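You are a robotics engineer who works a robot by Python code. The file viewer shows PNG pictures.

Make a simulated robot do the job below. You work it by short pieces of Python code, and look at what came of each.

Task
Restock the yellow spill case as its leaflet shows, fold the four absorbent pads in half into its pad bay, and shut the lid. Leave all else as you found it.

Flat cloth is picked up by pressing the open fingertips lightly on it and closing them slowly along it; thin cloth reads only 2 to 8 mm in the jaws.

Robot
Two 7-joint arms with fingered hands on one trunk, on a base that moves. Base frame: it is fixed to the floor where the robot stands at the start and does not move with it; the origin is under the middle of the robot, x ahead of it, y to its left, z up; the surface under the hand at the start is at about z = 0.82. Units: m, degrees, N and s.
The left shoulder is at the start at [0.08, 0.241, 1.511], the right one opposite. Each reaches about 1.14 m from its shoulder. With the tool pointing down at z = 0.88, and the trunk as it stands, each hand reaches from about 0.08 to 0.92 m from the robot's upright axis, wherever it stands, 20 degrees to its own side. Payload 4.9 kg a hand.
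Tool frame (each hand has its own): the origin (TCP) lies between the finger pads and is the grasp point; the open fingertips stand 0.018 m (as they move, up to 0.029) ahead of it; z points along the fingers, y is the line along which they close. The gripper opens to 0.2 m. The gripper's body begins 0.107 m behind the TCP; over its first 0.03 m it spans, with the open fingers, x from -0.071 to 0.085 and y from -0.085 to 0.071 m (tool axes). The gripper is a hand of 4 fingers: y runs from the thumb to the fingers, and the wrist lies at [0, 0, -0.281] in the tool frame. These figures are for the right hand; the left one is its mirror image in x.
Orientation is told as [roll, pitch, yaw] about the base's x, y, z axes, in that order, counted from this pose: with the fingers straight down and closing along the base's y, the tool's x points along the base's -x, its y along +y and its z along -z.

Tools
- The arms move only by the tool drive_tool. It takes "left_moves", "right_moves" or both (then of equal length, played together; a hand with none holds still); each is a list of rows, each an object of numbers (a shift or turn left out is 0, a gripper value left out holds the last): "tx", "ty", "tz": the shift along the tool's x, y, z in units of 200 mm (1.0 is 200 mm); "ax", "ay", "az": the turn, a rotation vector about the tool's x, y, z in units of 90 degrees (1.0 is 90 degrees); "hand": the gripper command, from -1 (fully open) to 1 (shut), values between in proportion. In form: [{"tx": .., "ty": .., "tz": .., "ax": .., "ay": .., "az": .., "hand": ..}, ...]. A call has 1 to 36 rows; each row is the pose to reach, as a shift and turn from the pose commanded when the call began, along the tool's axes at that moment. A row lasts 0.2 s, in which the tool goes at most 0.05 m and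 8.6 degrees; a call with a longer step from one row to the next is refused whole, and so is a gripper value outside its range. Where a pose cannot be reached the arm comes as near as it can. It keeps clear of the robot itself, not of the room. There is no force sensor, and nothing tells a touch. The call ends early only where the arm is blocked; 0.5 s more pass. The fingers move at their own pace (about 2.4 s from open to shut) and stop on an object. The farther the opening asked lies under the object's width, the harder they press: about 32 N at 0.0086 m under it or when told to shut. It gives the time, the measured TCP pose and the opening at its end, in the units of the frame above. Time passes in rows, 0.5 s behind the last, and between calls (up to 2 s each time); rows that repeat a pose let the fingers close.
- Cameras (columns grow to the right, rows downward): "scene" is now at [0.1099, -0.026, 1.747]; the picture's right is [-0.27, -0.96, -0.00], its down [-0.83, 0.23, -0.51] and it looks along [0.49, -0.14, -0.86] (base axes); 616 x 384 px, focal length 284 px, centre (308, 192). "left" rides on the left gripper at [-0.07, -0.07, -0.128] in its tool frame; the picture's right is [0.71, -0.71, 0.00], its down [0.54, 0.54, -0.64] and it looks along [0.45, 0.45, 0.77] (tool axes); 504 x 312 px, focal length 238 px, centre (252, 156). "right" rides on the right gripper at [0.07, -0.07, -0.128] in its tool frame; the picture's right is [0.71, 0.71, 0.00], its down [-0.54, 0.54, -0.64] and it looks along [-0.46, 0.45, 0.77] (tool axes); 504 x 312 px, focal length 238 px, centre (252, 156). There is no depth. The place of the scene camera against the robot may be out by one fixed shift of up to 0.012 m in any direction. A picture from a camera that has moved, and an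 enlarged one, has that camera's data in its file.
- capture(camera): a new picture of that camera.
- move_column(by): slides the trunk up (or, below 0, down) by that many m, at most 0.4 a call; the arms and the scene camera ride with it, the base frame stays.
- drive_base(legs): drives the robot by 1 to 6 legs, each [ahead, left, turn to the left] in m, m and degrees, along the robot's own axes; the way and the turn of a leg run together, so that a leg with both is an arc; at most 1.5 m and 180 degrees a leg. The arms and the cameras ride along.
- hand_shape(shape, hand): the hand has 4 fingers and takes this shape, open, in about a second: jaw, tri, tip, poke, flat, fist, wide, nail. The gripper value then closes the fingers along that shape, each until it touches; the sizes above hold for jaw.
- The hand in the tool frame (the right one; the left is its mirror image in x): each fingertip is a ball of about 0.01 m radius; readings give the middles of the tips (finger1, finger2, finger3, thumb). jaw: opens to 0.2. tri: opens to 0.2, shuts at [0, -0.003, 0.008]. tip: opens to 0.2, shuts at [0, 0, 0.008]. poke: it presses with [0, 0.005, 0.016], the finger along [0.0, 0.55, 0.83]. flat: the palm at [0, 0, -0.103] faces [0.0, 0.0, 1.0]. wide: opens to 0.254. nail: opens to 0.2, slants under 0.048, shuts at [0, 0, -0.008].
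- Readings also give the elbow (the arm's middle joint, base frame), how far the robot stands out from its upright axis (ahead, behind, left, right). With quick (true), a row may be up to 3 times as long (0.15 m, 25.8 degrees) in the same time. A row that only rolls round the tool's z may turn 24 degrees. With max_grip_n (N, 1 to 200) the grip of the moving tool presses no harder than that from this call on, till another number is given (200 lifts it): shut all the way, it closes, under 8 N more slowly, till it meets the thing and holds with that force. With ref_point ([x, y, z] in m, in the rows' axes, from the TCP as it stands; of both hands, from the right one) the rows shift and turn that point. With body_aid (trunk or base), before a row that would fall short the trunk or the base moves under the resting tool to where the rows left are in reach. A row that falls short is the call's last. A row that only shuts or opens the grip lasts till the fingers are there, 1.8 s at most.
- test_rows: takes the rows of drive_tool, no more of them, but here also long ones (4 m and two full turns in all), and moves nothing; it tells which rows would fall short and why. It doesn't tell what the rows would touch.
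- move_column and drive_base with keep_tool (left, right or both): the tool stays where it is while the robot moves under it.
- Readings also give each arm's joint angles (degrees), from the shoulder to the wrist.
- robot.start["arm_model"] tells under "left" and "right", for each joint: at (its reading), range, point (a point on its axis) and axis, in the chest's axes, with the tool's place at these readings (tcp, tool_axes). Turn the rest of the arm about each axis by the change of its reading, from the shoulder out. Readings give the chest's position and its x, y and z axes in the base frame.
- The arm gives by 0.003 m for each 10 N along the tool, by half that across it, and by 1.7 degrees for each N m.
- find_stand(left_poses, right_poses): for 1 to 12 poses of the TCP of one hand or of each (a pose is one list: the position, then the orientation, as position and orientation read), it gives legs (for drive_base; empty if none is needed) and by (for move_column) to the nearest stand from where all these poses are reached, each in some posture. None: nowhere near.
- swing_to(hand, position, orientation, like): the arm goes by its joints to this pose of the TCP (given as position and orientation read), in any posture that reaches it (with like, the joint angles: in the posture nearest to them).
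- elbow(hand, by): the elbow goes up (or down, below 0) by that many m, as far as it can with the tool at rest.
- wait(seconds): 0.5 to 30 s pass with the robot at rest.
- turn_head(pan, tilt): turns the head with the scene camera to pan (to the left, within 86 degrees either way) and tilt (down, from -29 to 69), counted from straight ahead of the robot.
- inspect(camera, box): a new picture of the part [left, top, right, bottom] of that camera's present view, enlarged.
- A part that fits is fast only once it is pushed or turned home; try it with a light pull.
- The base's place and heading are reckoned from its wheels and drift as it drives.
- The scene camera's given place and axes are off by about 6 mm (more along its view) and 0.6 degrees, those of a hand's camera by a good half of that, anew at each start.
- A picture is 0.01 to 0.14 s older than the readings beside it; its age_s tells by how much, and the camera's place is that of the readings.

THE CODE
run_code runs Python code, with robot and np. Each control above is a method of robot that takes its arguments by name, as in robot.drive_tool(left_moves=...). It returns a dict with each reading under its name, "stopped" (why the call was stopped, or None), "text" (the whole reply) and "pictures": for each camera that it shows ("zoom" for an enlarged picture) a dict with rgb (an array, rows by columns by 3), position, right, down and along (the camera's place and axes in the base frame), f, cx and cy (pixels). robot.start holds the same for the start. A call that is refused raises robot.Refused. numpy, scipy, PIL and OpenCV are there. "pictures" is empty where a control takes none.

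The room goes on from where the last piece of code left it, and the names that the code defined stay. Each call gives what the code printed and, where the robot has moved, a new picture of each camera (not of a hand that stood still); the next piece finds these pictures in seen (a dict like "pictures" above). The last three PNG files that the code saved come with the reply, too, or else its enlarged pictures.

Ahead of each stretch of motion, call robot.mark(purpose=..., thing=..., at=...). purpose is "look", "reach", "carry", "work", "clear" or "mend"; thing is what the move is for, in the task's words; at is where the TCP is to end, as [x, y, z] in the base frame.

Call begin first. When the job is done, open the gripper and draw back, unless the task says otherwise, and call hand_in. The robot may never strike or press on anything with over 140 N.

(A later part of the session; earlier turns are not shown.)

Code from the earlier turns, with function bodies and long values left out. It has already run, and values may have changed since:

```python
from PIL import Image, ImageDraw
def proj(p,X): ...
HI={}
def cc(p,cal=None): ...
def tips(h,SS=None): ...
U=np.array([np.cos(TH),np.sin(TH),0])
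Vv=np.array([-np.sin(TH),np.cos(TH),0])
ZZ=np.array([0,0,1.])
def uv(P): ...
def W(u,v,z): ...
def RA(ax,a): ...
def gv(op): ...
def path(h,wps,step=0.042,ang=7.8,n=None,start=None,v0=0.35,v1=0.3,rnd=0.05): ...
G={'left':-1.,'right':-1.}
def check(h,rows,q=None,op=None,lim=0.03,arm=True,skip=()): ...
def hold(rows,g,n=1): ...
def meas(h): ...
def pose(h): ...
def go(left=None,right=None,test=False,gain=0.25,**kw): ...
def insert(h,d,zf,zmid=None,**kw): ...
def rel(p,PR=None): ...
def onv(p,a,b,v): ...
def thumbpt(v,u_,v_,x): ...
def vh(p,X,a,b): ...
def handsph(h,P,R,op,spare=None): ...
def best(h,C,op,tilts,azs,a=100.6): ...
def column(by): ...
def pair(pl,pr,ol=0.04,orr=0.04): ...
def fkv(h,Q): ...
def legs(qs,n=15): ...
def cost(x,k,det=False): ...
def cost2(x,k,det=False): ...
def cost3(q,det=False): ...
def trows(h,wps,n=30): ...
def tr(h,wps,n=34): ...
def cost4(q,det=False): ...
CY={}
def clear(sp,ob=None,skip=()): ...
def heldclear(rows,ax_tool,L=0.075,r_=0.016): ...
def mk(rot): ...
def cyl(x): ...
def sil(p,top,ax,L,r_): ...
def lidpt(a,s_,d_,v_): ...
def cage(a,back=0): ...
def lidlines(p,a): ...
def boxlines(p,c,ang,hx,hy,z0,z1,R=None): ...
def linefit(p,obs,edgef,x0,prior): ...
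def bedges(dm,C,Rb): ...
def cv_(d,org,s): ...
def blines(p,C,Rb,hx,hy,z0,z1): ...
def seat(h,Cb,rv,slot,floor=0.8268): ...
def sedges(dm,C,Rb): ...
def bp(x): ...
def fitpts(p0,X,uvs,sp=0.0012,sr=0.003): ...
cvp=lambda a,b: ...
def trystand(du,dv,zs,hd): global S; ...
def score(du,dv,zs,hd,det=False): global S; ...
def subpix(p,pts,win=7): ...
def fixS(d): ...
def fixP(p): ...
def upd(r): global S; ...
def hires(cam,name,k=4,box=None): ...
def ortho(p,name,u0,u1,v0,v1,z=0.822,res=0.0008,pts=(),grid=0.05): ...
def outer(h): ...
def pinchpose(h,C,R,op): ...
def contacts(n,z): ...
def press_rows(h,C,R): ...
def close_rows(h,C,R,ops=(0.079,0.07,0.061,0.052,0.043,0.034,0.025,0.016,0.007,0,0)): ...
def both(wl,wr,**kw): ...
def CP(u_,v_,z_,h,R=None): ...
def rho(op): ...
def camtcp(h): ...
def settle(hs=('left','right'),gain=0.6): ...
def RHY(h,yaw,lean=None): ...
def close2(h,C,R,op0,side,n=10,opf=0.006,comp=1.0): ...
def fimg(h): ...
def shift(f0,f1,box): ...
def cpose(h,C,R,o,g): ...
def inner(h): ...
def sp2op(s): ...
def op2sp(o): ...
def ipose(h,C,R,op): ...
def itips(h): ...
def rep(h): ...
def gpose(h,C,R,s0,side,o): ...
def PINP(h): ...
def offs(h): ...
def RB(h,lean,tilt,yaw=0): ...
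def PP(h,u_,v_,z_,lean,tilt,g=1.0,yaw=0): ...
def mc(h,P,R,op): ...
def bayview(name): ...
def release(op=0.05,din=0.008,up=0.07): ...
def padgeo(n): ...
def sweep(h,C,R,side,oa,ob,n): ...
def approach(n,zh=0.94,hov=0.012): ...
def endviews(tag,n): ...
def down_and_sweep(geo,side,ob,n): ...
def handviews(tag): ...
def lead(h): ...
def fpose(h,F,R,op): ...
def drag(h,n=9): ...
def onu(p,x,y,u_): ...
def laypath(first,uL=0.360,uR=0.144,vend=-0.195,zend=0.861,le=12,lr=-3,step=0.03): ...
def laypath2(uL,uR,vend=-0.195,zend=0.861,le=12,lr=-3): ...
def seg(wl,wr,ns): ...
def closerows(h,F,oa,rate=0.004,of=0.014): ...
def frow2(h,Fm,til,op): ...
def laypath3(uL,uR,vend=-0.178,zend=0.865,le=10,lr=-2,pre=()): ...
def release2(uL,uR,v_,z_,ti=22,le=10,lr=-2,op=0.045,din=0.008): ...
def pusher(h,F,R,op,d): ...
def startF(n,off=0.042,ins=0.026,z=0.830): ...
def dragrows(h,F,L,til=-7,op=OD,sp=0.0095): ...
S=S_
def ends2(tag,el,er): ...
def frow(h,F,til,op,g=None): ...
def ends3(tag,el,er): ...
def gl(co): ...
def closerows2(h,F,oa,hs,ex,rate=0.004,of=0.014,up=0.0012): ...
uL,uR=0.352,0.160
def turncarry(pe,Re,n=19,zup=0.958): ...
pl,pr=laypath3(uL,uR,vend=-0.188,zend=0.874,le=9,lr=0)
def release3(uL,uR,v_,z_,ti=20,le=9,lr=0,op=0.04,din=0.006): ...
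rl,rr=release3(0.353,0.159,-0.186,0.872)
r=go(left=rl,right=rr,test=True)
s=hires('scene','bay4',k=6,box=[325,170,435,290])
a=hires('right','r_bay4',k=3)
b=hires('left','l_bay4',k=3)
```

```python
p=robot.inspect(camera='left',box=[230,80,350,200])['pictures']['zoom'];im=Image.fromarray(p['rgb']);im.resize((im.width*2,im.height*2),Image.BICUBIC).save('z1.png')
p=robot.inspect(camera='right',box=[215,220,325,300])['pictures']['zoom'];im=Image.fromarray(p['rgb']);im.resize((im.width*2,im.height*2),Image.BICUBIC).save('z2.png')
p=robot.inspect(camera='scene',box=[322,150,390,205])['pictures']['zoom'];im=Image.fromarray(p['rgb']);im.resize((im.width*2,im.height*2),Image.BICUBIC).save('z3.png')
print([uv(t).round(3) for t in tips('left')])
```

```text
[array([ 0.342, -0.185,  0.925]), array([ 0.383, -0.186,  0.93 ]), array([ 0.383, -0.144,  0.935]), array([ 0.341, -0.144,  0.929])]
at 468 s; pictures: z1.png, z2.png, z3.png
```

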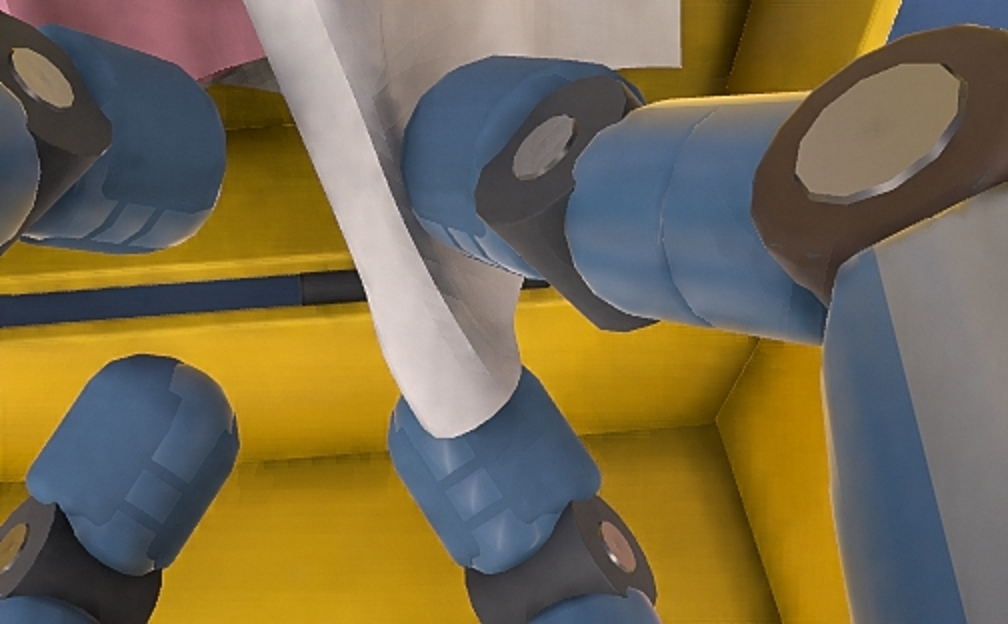

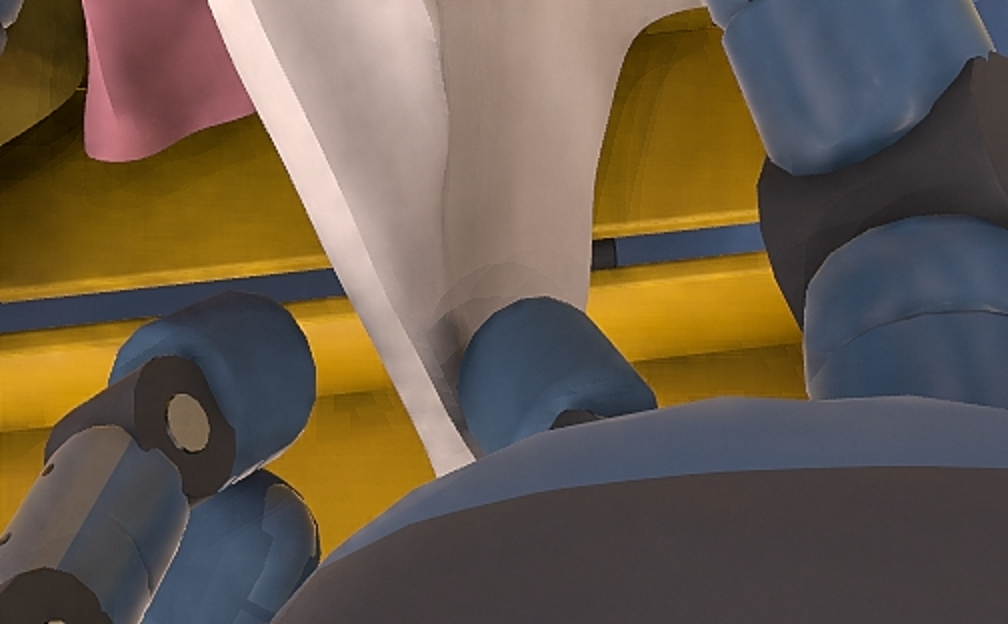

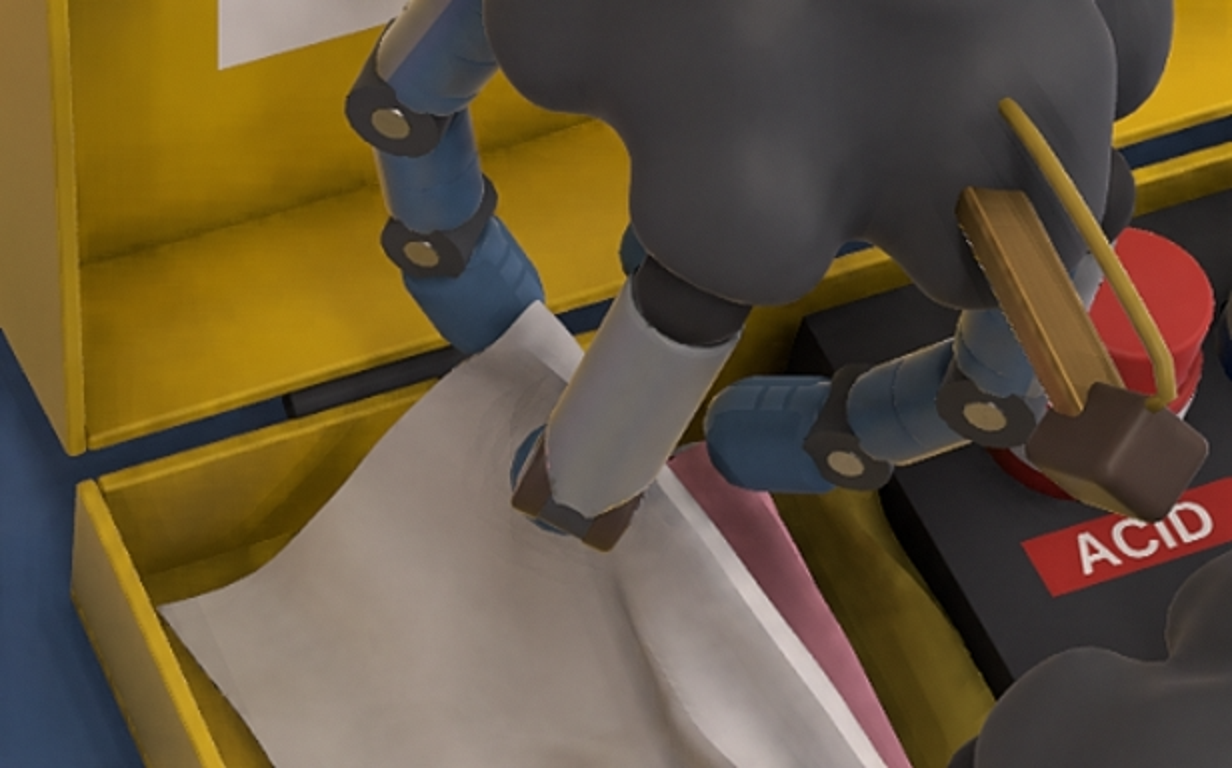

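```python
OPH=0.04
d3=np.array([1,0,0.])   # left finger3: outer, +v
Rl=pose('left')[1];Rl2=RB('left',9,0)
wl=[pusher('left',W(0.380,-0.152,0.908),Rl,OPH,d3),pusher('left',W(0.376,-0.188,0.889),Rl2,OPH,d3)]
Rr=RB('right',0,2)
dR=np.array([0,1,0.])
wr=[pusher('right',W(0.176,-0.148,0.885),Rr,OPH,dR),pusher('right',W(0.176,-0.150,0.858),Rr,OPH,dR)]
pl,pr=both(wl,wr,step=0.016,rnd=0.012)
pl2=[pusher('left',W(0.376+0.034*t,-0.188,0.889+0.005*min(1,t*2)),Rl2,OPH,d3) for t in(0.12,0.35,0.62,0.87,1)]
pl=pl+pl2;pr=pr+[pr[-1]]*len(pl2)
check('left',pl,lim=0.02);check('right',pr,lim=0.02);pair(pl,pr,OPH,OPH)
print([uv(pl[-1][0]+pl[-1][1]@t).round(3) for t in np.array(S['left_fingertips'])]);print([uv(pr[-1][0]+pr[-1][1]@t).round(3) for t in np.array(S['right_fingertips'])])
print(CY)
```

```text
left 11 rows; close: {'lid_B': (0.006, 10), 'cB': (0.012, 10), 'acidC': (0.016, 10)} ik err 0.0 q [  6.  72. -98.  77.  65. -81.  58.] elbow [0.38 0.19 1.27]
right 11 rows; close: {'cF': (0.01, 5)} ik err 0.0 q [  56.   72. -119.  123.   60.  -77.    3.] elbow [-0.14 -0.45  1.25]
arms apart (0.0, 5)
[array([ 0.369, -0.23 ,  0.888]), array([ 0.409, -0.23 ,  0.894]), array([ 0.41 , -0.188,  0.894]), array([ 0.368, -0.188,  0.887])]
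[array([ 0.134, -0.15 ,  0.858]), array([ 0.176, -0.15 ,  0.859]), array([ 0.176, -0.193,  0.856]), array([ 0.133, -0.192,  0.857])]
{'solvB': (np.float64(0.3548), np.float64(-0.42219999999999996), 0.022, 0.888), 'solvC': (np.float64(0.3548), np.float64(-0.42219999999999996), 0.019, 0.91), 'baseB': (np.float64(0.3548), np.float64(-0.3569), 0.022, 0.888), 'baseC': (np.float64(0.3548), np.float64(-0.3569), 0.019, 0.91), 'acidB': (np.float64(0.35479999999999995), np.float64(-0.2916), 0.022, 0.888), 'acidC': (np.float64(0.35479999999999995), np.float64(-0.2916), 0.019, 0.91), 'pHB': (np.float64(0.2647999999999999), np.float64(-0.4222), 0.0133, 0.888), 'pHC': (np.float64(0.2647999999999999), np.float64(-0.4222), 0.0105, 0.91), 'eyeB': (np.float64(0.2648), np.float64(-0.2916000000000001), 0.0183, 0.888), 'eyeC': (np.float64(0.2648), np.float64(-0.2916000000000001), 0.015, 0.91), 'bags': (np.float64(0.2647999999999999), np.float64(-0.35690000000000005), 0.0156, 0.91), 'brush': (0.169, -0.407, 0.014, 0.91), 'scr': (0.169, -0.3065, 0.016, 0.91)}
at 468 s; pictures: none, as the robot has not moved
```

```python
Rl2=RB('left',7,0);Rr=RB('right',3,1)
wl=[pusher('left',W(0.380,-0.152,0.908),Rl,OPH,d3),pusher('left',W(0.376,-0.188,0.888),Rl2,OPH,d3)]
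wr=[pusher('right',W(0.175,-0.148,0.885),Rr,OPH,dR),pusher('right',W(0.175,-0.150,0.858),Rr,OPH,dR)]
pl,pr=both(wl,wr,step=0.016,rnd=0.012)
pl2=[pusher('left',W(0.376+0.033*t,-0.188,0.888+0.006*min(1,t*2)),Rl2,OPH,d3) for t in(0.12,0.35,0.62,0.87,1)]
pl=pl+pl2;pr=pr+[pr[-1]]*len(pl2)
check('left',pl,lim=0.02);check('right',pr,lim=0.02);pair(pl,pr,OPH,OPH)
robot.mark(purpose='mend',thing='white absorbent pad',at=[float(x) for x in pl[-1][0]])
go(left=pl,right=pr,gain=0)
for h in('left','right'): rep(h)
def bayall(tag):
    s=hires('scene',tag,k=6,box=[315,150,435,290]);Image.fromarray(s['rgb'][960:1740,1920:2610]).save('bay.png')
    ortho(cc(s),'or',0.08,0.43,-0.28,-0.03,z=0.84,res=0.0004,grid=0.02)
    a=hires('right','r_'+tag,k=3);b=hires('left','l_'+tag,k=3)
    Image.fromarray(np.vstack([b['rgb'][0:560,250:1350],a['rgb'][120:860,250:1350]])).save('hands.png')
bayall('bay5')
```

```text
left 11 rows; close: {'lid_B': (0.006, 10), 'cB': (0.012, 10), 'acidC': (0.017, 10)} ik err 0.0 q [  6.  72. -97.  76.  67. -81.  56.] elbow [0.38 0.2  1.27]
right 11 rows; close: {'cF': (0.007, 10)} ik err 0.0 q [  58.   71. -120.  126.   55.  -76.    4.] elbow [-0.15 -0.45  1.25]
arms apart (0.014, 4)
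left 11 rows; at uv [ 0.3879 -0.2094  0.9001] err mm [ 0.6 -0.6  0.7] deg [ 0.3 -0.   0.2] open 0.0398 q [7.1, 72.1, -97.4, 77.4, 66.6, -80.8, 56.9] elbow uv [0.385 0.197 1.271] t 470.9
right 11 rows; at uv [ 0.1544 -0.1723  0.8643] err mm [ 0.7 -1.4 -0.2] deg [0.2 0.1 0.1] open 0.0402 q [57.6, 71.2, -119.9, 126.3, 55.0, -76.3, 4.8] elbow uv [-0.152 -0.454  1.245] t 470.9
["left joints allow a turn about the tool's z of: [230.0, -150.0]", "right joints allow a turn about the tool's z of: [210.0, -200.0]"]
left open 0.0398 [[-0.0294, 0.0006, 0.008], [-0.0007, 0.0294, 0.008], [0.0297, 0.0, 0.0077], [-0.0009, -0.0301, 0.0079]] 
  inner [array([ 0.3688, -0.2306,  0.8895]), array([ 0.3671, -0.1888,  0.8897])] cam-cmd [ 0.  -2.1 -1.7]
right open 0.0402 [[0.0295, -0.0002, 0.0078], [0.0004, 0.0296, 0.0075], [-0.0301, -0.0009, 0.0081], [0.0006, -0.0305, 0.0075]] 
  inner [array([ 0.1754, -0.151 ,  0.8583]), array([ 0.1755, -0.1941,  0.8568])] cam-cmd [-0.5 -1.7  0.8]
at 471 s; pictures: scene, right, left, bay.png, or.png, hands.png
```

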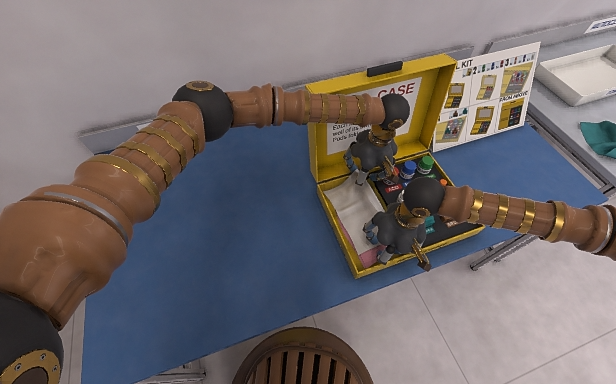

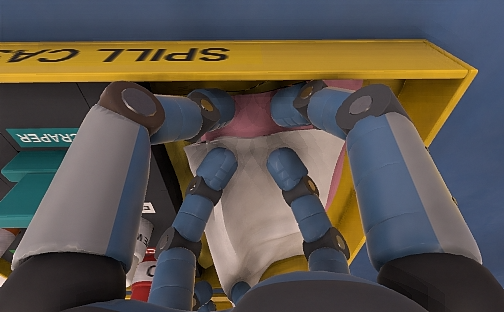

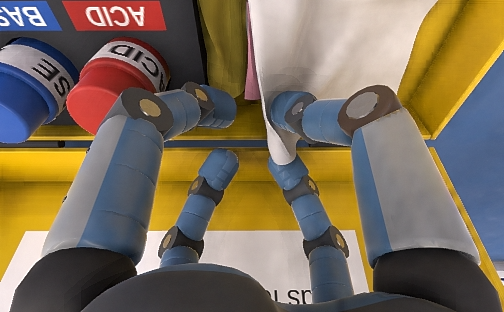

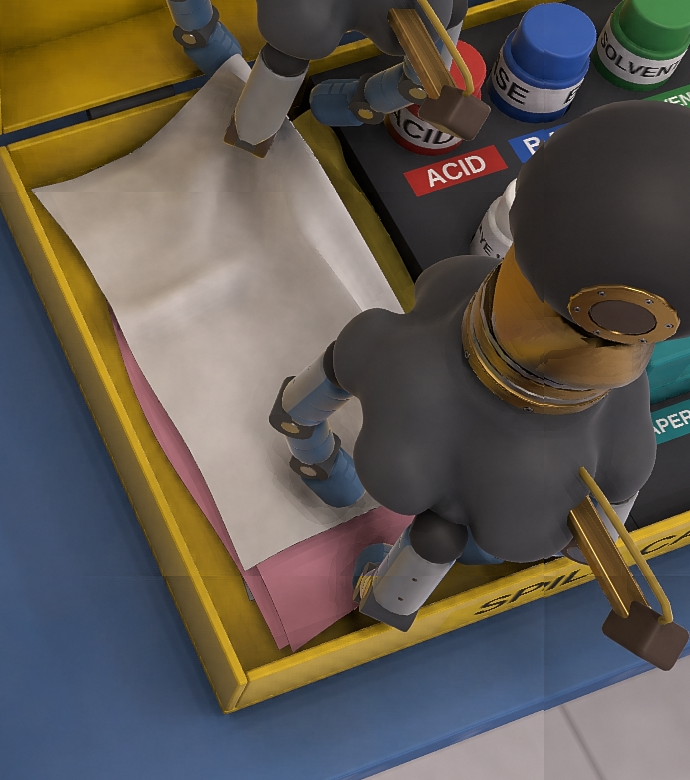

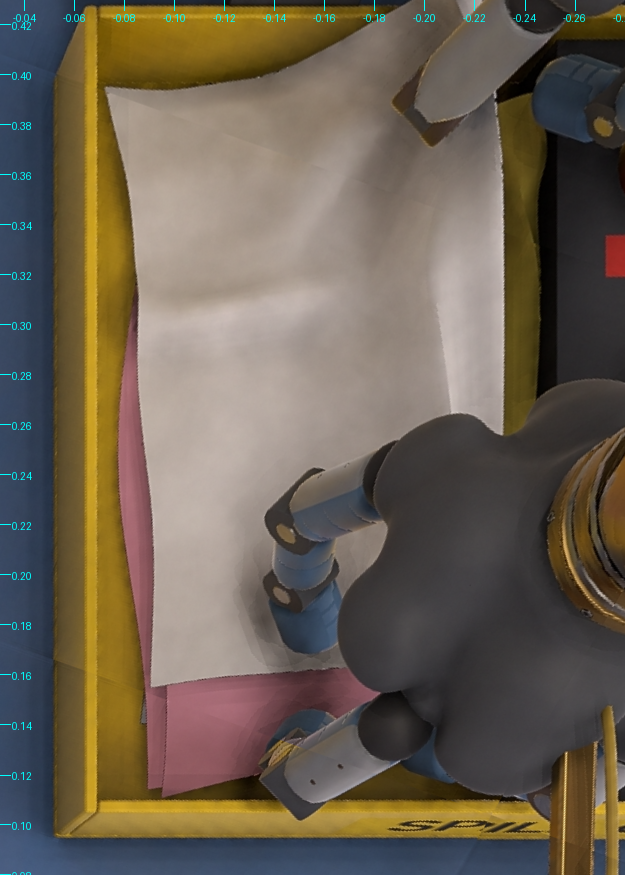

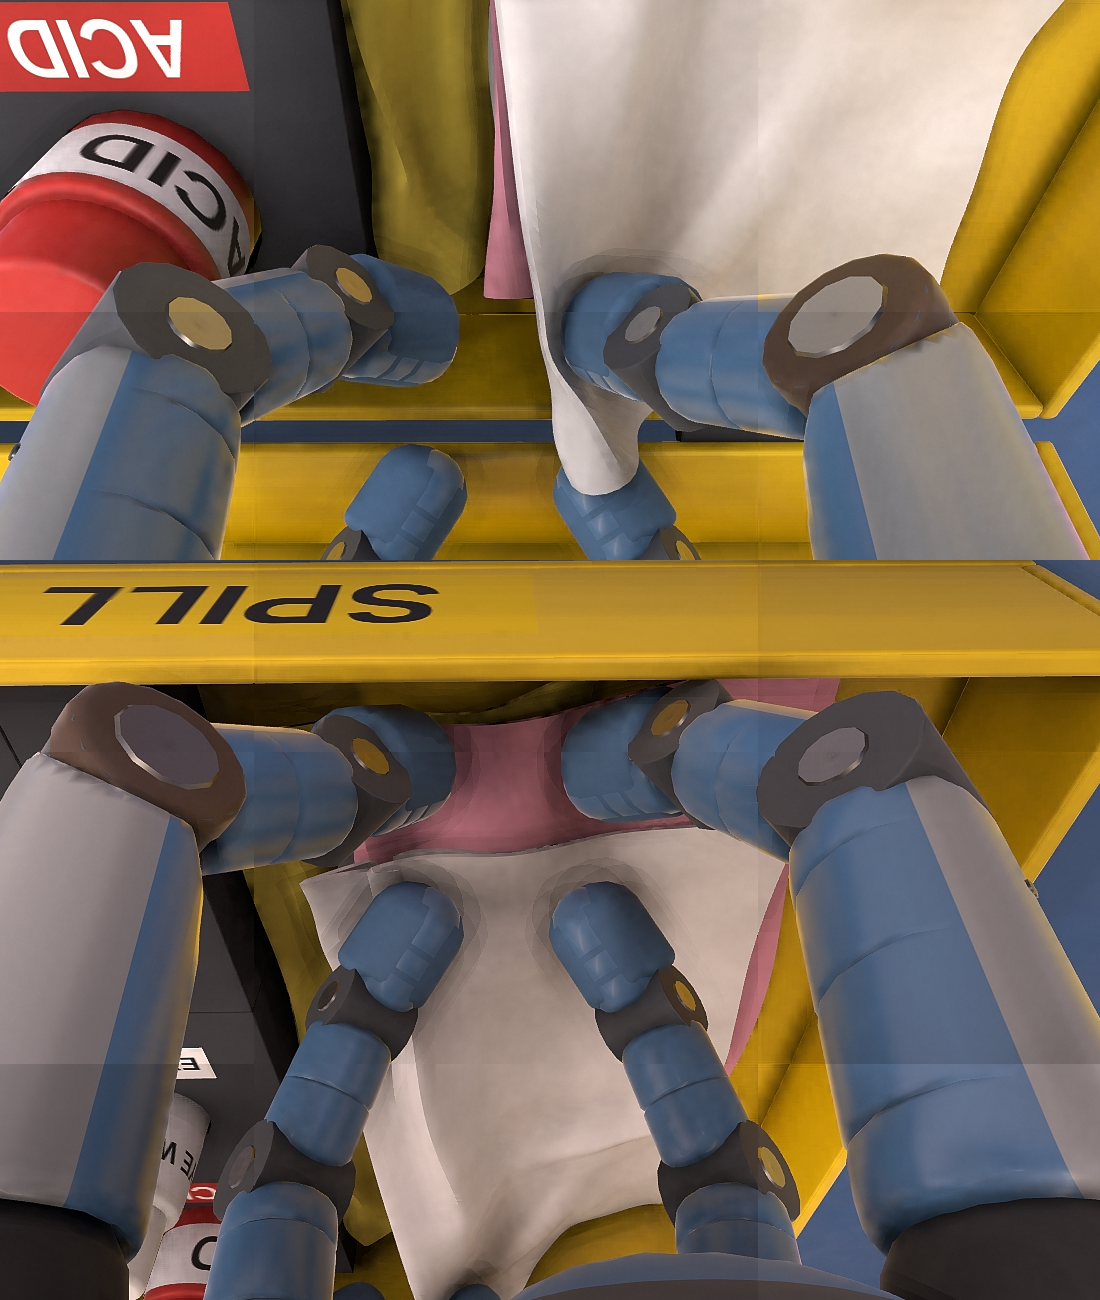

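```python
settle(gain=0.6)
Rr=RB('right',-1,0)
pr=[pusher('right',W(0.181,-0.150,0.860),RB('right',1,0.5),OPH,dR),pusher('right',W(0.184,-0.150,0.856),Rr,OPH,dR),pusher('right',W(0.184,-0.150,0.851),Rr,OPH,dR),pusher('right',W(0.184,-0.150,0.8485),Rr,OPH,dR)]
check('right',pr,lim=0.02);pair([pose('left')+(G['left'],)],pr,OPH,OPH)
robot.mark(purpose='mend',thing='white absorbent pad',at=[float(x) for x in pr[-1][0]])
go(right=pr,gain=0);rep('right')
a=hires('right','r_b6',k=3);Image.fromarray(a['rgb'][120:860,250:1350]).save('hands.png')
```

```text
left cam-cmd [ 0.  -2.  -1.7] read-cmd [ 0.6 -0.6  0.7]
right cam-cmd [-0.5 -1.7  0.8] read-cmd [ 0.7 -1.4 -0.2]
right 4 rows; close: {'table': (0.019, 3), 'cF': (0.014, 3)} ik err 0.0 q [  54.   71. -118.  122.   59.  -78.    4.] elbow [-0.12 -0.45  1.25]
arms apart (0.028, 1)
right 4 rows; at uv [ 0.163  -0.1714  0.8574] err mm [-0.3 -0.5  0.5] deg [-0.2 -0.1 -0. ] open 0.0402 q [53.4, 70.8, -118.4, 122.5, 58.4, -79.0, 4.7] elbow uv [-0.123 -0.449  1.244] t 472.1
["right joints allow a turn about the tool's z of: [200.0, -200.0]"]
right open 0.0402 [[0.0295, -0.0002, 0.0078], [0.0004, 0.0296, 0.0075], [-0.029, 0.0002, 0.0077], [0.0006, -0.0305, 0.0075]] 
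  inner [array([ 0.1836, -0.1502,  0.8495]), array([ 0.1836, -0.1918,  0.8494])] cam-cmd [ 0.4 -1.4  1.1]
at 472 s; pictures: scene, right, hands.png
```

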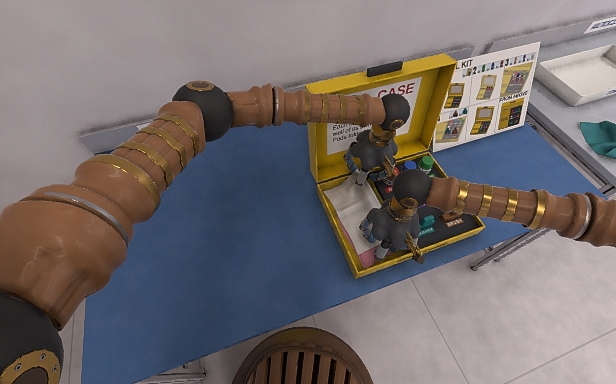

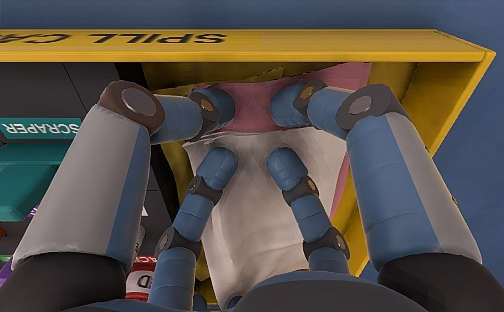

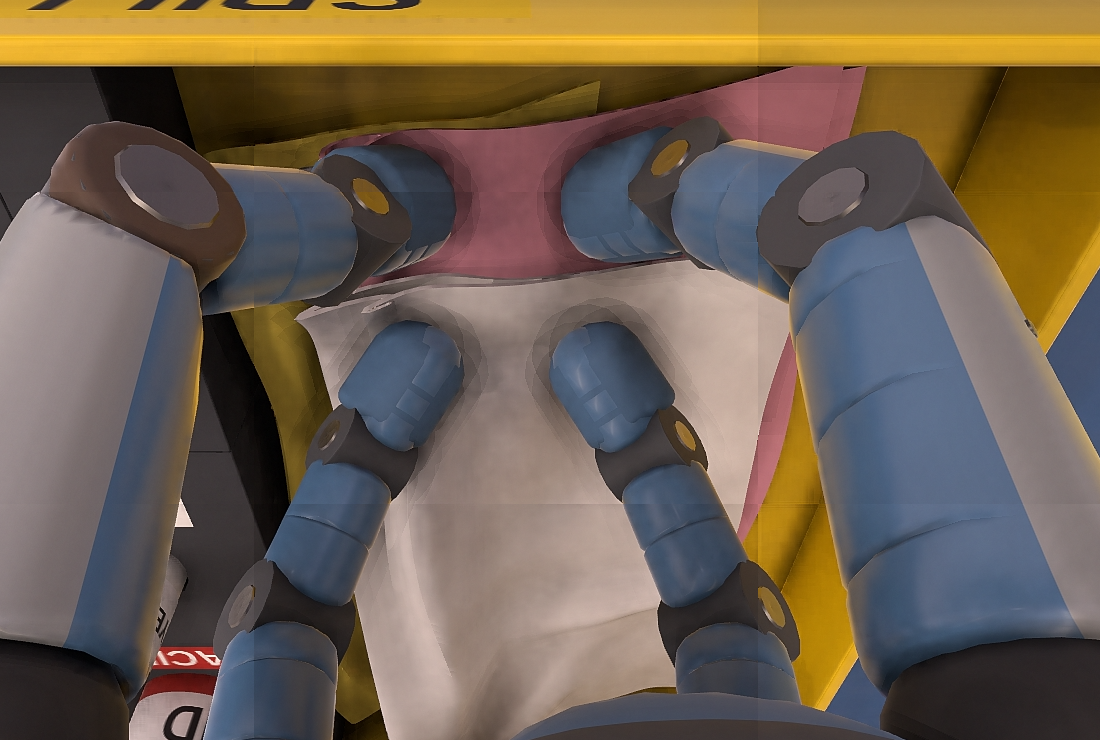

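```python
pr=[pusher('right',W(0.184,-0.150,0.8462),Rr,OPH,dR)]*7
pl=[pose('left')+(G['left'],)]+[pusher('left',W(0.409+0.022*t,-0.188+0.004*t,0.894+0.007*t),Rl2,OPH+0.008*t,d3) for t in(0.12,0.33,0.56,0.8,1,1)]
check('left',pl,lim=0.025)
robot.mark(purpose='mend',thing='white absorbent pad',at=[float(x) for x in pl[-1][0]])
go(left=pl,right=pr,gain=0)
for h in('left','right'): rep(h)
bayall('bay6')
```

```text
left 7 rows; close: {'lid_top': (0.014, 5), 'lid_B': (0.006, 0), 'cB': (0.012, 0), 'acidB': (0.024, 0), 'acidC': (0.016, 0)} ik err 0.0 q [  7.  73. -97.  74.  68. -80.  54.] elbow [0.38 0.2  1.27]
left 7 rows; at uv [ 0.4053 -0.207   0.9044] err mm [-1.2  0.7 -1.7] deg [ 0.3 -0.   0.2] open 0.0485 q [7.7, 72.5, -96.7, 76.2, 67.0, -80.9, 54.9] elbow uv [0.386 0.201 1.269] t 473.9
right 7 rows; at uv [ 0.164  -0.1716  0.8543] err mm [ 0.7 -0.7 -0.3] deg [-0.  -0.2  0.1] open 0.0403 q [53.4, 70.7, -118.6, 122.2, 58.1, -78.8, 4.6] elbow uv [-0.121 -0.446  1.242] t 473.9
["left joints allow a turn about the tool's z of: [230.0, -150.0]", "right joints allow a turn about the tool's z of: [200.0, -200.0]"]
left open 0.0485 [[-0.0342, -0.0007, 0.0084], [0.0001, 0.0341, 0.0086], [0.0337, -0.0002, 0.0082], [0.0001, -0.0337, 0.0086]] 
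  inner [array([ 0.3819, -0.2307,  0.8929]), array([ 0.3827, -0.1831,  0.8931])] cam-cmd [-1.1 -0.7 -1.6]
right open 0.0403 [[0.0295, -0.0002, 0.0078], [0.0004, 0.0296, 0.0075], [-0.0315, 0.0004, 0.0085], [0.0006, -0.0305, 0.0075]] 
  inner [array([ 0.1845, -0.1503,  0.8465]), array([ 0.1865, -0.1935,  0.8455])] cam-cmd [ 2.2 -1.5  0.9]
at 474 s; pictures: scene, left, bay.png, or.png, hands.png
```

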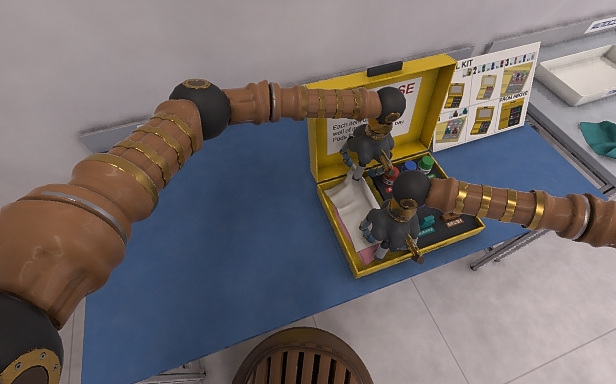

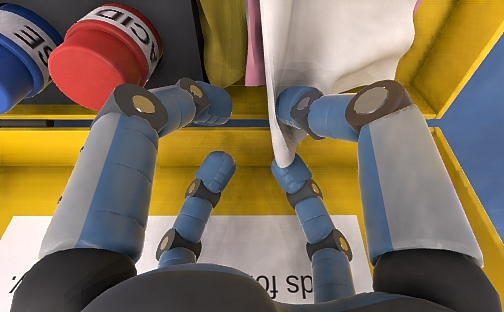

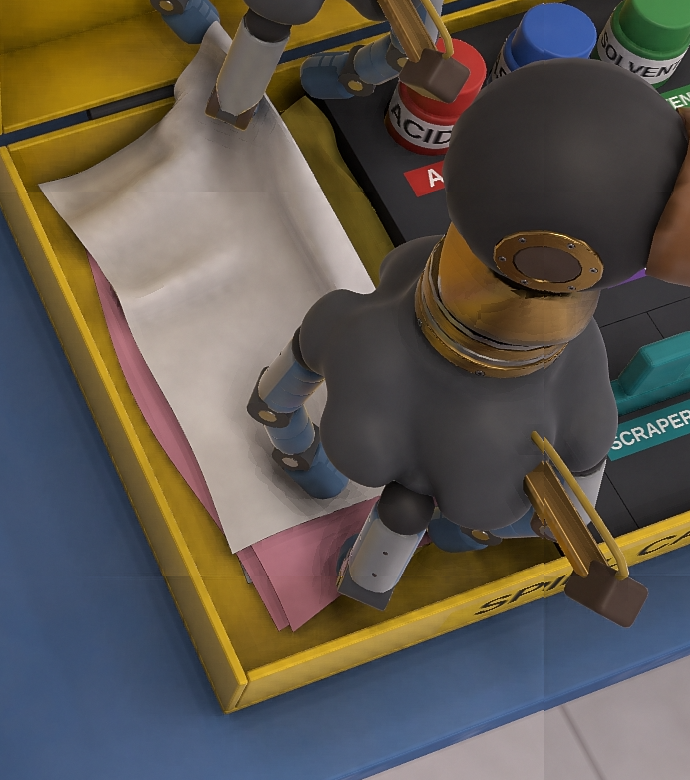

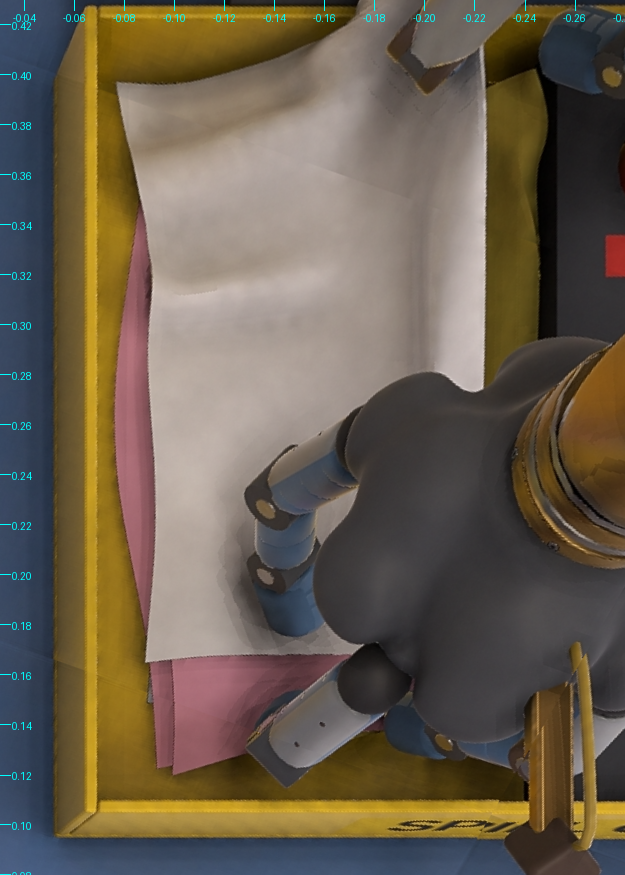

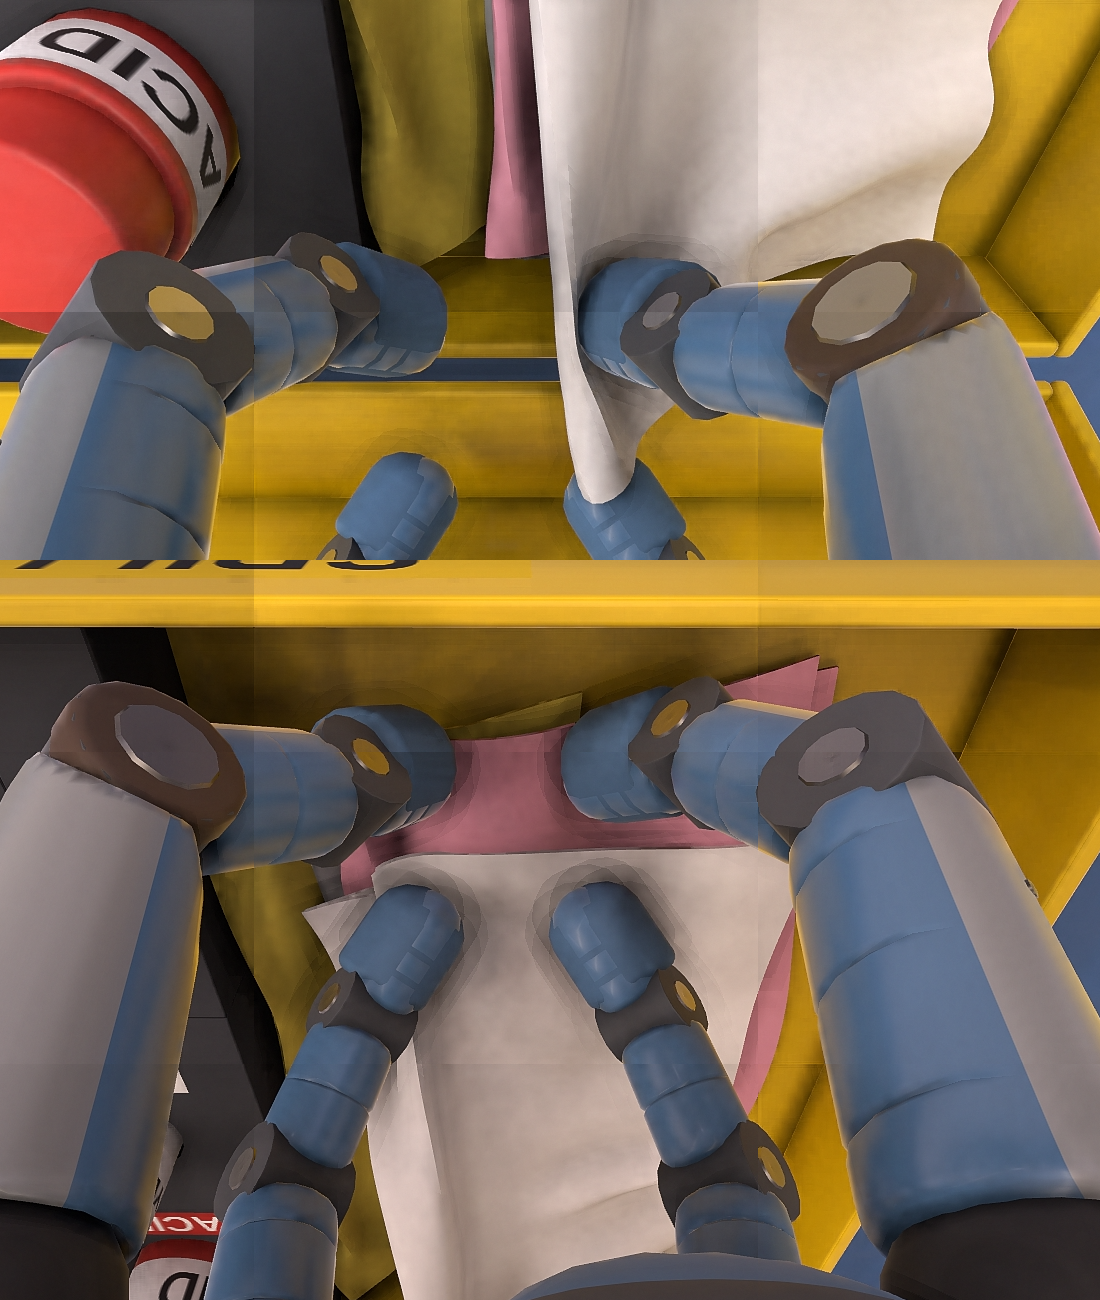

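```python
p=robot.inspect(camera='left',box=[255,125,335,200])['pictures']['zoom'];im=Image.fromarray(p['rgb']);im.resize((im.width*2,im.height*2),Image.BICUBIC).save('z1.png')
p=robot.inspect(camera='scene',box=[335,145,385,185])['pictures']['zoom'];im=Image.fromarray(p['rgb']);im.resize((im.width*2,im.height*2),Image.BICUBIC).save('z3.png')
p=robot.inspect(camera='right',box=[200,240,300,312])['pictures']['zoom'];im=Image.fromarray(p['rgb']);im.resize((im.width*2,im.height*2),Image.BICUBIC).save('z2.png')
pl_=rel(HI['l_bay6'],meas('left'));print([ (proj(pl_,t[None])[0]/3).round(1) for t in tips('left')])
```

```text
[array([216.8, 109.8]), array([222.5, 164.7]), array([283.5, 164.6]), array([289.4, 110.8])]
at 474 s; pictures: z1.png, z3.png, z2.png
```

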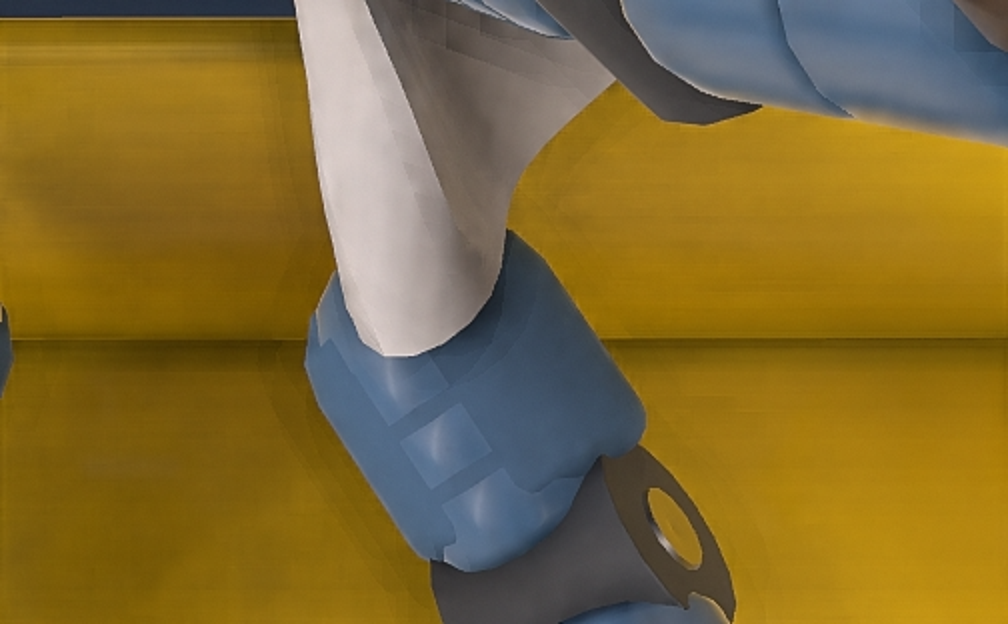

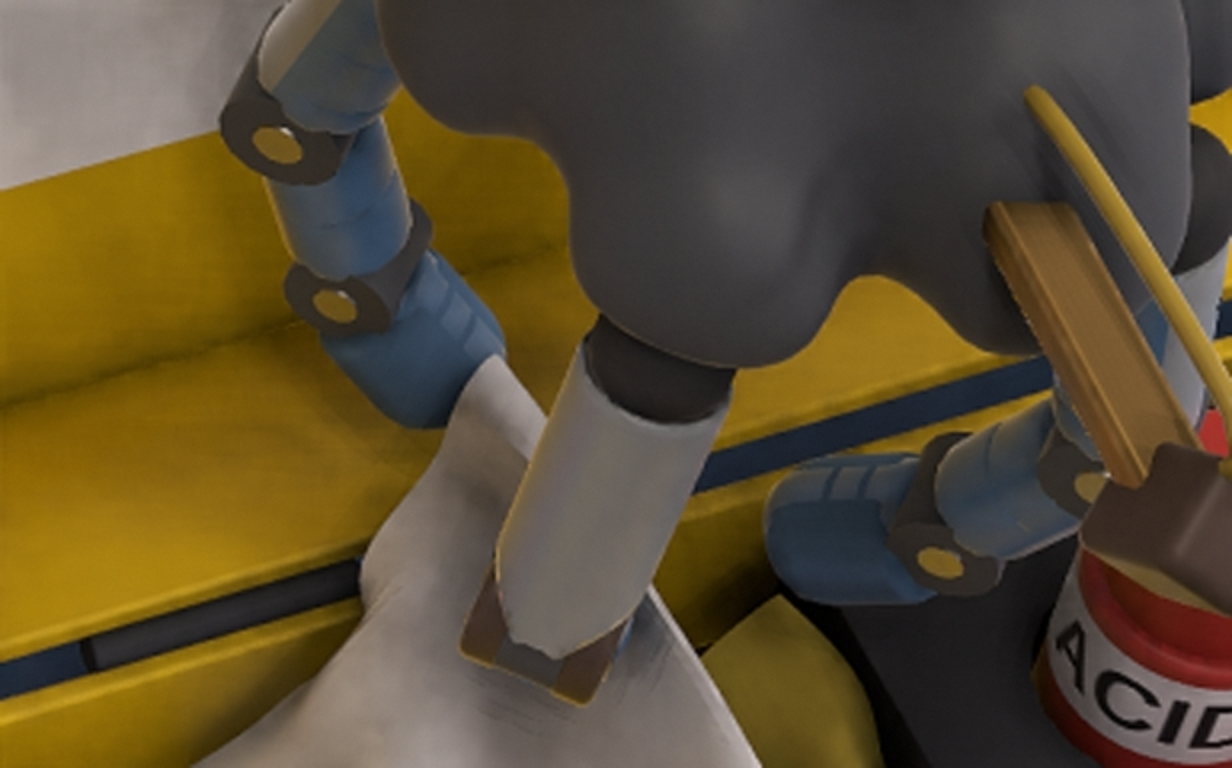

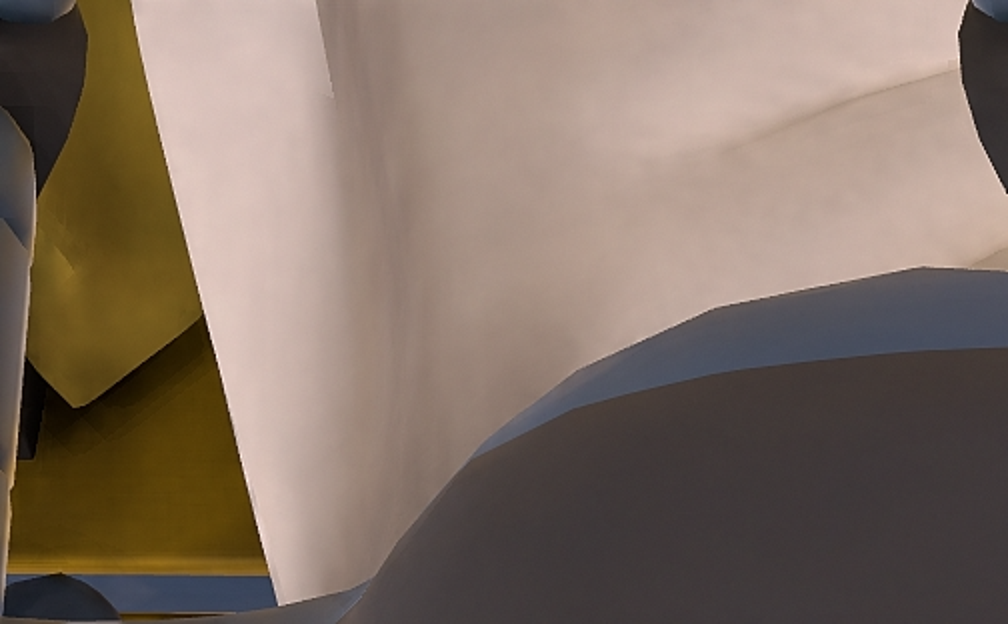

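```python
settle(gain=0.6)
OPL=0.048
T0=W(0.431,-0.184,0.901)
ts=(0,0.1,0.35,0.65,0.9,1)
pr=[pusher('right',W(0.184-0.017*t,-0.150,0.8445),Rr,OPH,dR) for t in ts]
pl=[pusher('left',W(0.430-0.024*t,-0.184-0.012*t,0.900-0.003*t),Rl2,OPL-0.008*t,d3) for t in ts]
T1=W(0.406,-0.196,0.897)
def Ryaw(y): return RA(Vv,0)@RA(ZZ,y)@RB('left',0,0)
pl2=[]
for t in np.arange(1,12)/11:
    Rk=Rl2@RB('left',0,0).T@RA(ZZ,-90*t)@RB('left',0,0)
    pl2.append(pusher('left',T1,Rk,0.04,d3))
check('left',pl+pl2,lim=0.025);check('right',pr,lim=0.02);pair(pl+pl2,pr,OPH,OPH)
print([uv(pl2[-1][0]+pl2[-1][1]@(np.array(d)*rho(0.04)+[0,0,0.008])).round(3) for d in([-1,0,0],[0,1,0],[1,0,0],[0,-1,0])])
r=go(left=pl+pl2,right=pr,test=True)
```

```text
left cam-cmd [-1.1 -0.7 -1.6] read-cmd [-1.2  0.7 -1.7]
right cam-cmd [ 2.2 -1.5  0.9] read-cmd [ 0.7 -0.7 -0.3]
left 17 rows; close: {'lid_top': (0.015, 0), 'lid_B': (0.009, 4), 'cB': (0.014, 6), 'acidB': (0.02, 5), 'acidC': (0.011, 5)} ik err 0.0 q [  10.   79. -107.   83.   73.  -74.  -29.] elbow [0.41 0.21 1.31]
right 6 rows; close: {'table': (0.015, 5), 'cF': (-0.003, 5)} ik err 0.0 q [  55.   71. -120.  123.   58.  -78.    4.] elbow [-0.13 -0.45  1.25]
arms apart (0.042, 6)
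[array([ 0.365, -0.154,  0.892]), array([ 0.365, -0.196,  0.892]), array([ 0.406, -0.196,  0.897]), array([ 0.406, -0.154,  0.897])]
17 rows: every row is in reach
left fingertips at the last pose, as now bent (base frame): [[0.379, -0.093, 0.892], [0.387, -0.14, 0.892], [0.434, -0.132, 0.898], [0.426, -0.085, 0.898]]
right fingertips at the last pose, as now bent (base frame): [[0.144, -0.128, 0.845], [0.185, -0.122, 0.844], [0.193, -0.164, 0.844], [0.15, -0.17, 0.845]]
at 474 s; pictures: scene
```

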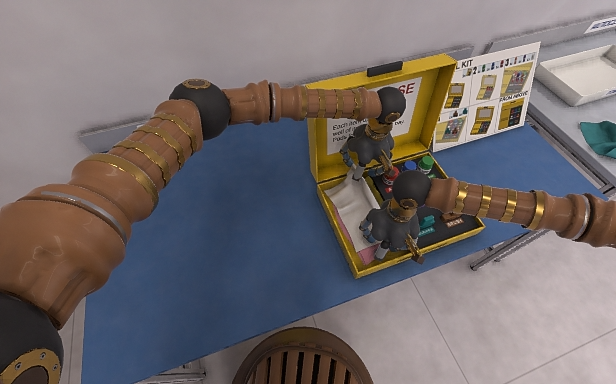

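```python
pr=[pusher('right',W(0.184-0.015*t,-0.150,0.8445),RB('right',-3.5-4*min(1,2*t),0),OPH,dR) for t in ts]
pl=[pusher('left',W(0.430-0.022*t,-0.184-0.010*t,0.900-0.003*t),Rl2,OPL-0.008*t,d3) for t in ts]
T1=W(0.408,-0.194,0.897)
pl2=[pusher('left',T1,Rl2@RB('left',0,0).T@RA(ZZ,-88*t)@RB('left',0,0),0.04,d3) for t in np.arange(1,12)/11]
check('left',pl+pl2,lim=0.015);check('right',pr,lim=0.02);pair(pl+pl2,pr,OPH,OPH)
robot.mark(purpose='mend',thing='white absorbent pad',at=[float(x) for x in pl2[-1][0]])
go(left=pl+pl2,right=pr,gain=0)
for h in('left','right'): rep(h)
bayall('bay7')
```

```text
left 17 rows; close: {'lid_B': (0.009, 4), 'cB': (0.014, 6), 'acidC': (0.013, 5)} ik err 0.0 q [  10.   79. -106.   83.   73.  -74.  -27.] elbow [0.41 0.22 1.31]
right 6 rows; close: {'table': (0.015, 5), 'cF': (0.005, 5)} ik err 0.0 q [  51.   71. -118.  119.   65.  -82.    2.] elbow [-0.1  -0.44  1.25]
arms apart (0.026, 6)
left 17 rows; at uv [ 0.385  -0.1728  0.9011] err mm [-0.6  1.1 -1.2] deg [ 0.3 -0.2 -0.1] open 0.0404 q [10.6, 79.3, -107.1, 85.0, 73.0, -74.3, -26.0] elbow uv [0.407 0.217 1.315] t 477.8
right 17 rows; at uv [ 0.1501 -0.1685  0.8543] err mm [ 0.8  2.4 -0.9] deg [ 0.3 -0.2  0.2] open 0.0399 q [51.0, 71.5, -117.9, 120.0, 64.7, -81.6, 3.5] elbow uv [-0.105 -0.446  1.251] t 477.8
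["left joints allow a turn about the tool's z of: [140.0, -240.0]", "right joints allow a turn about the tool's z of: [190.0, -190.0]"]
left open 0.0404 [[-0.0298, 0.0024, 0.0078], [-0.0004, 0.0296, 0.0083], [0.0287, 0.0005, 0.0085], [0.0002, -0.03, 0.0081]] 
  inner [array([ 0.3628, -0.1542,  0.8905]), array([ 0.4065, -0.151 ,  0.8957])] cam-cmd [-2.4  0.5 -1.1]
right open 0.0399 [[0.0295, -0.0002, 0.0078], [0.0004, 0.0296, 0.0075], [-0.0319, 0.0022, 0.0089], [0.0006, -0.0305, 0.0075]] 
  inner [array([ 0.1696, -0.1471,  0.8443]), array([ 0.173 , -0.1893,  0.8423])] cam-cmd [ 0.7 -0.   0.7]
at 478 s; pictures: scene, right, left, bay.png, or.png, hands.png
```

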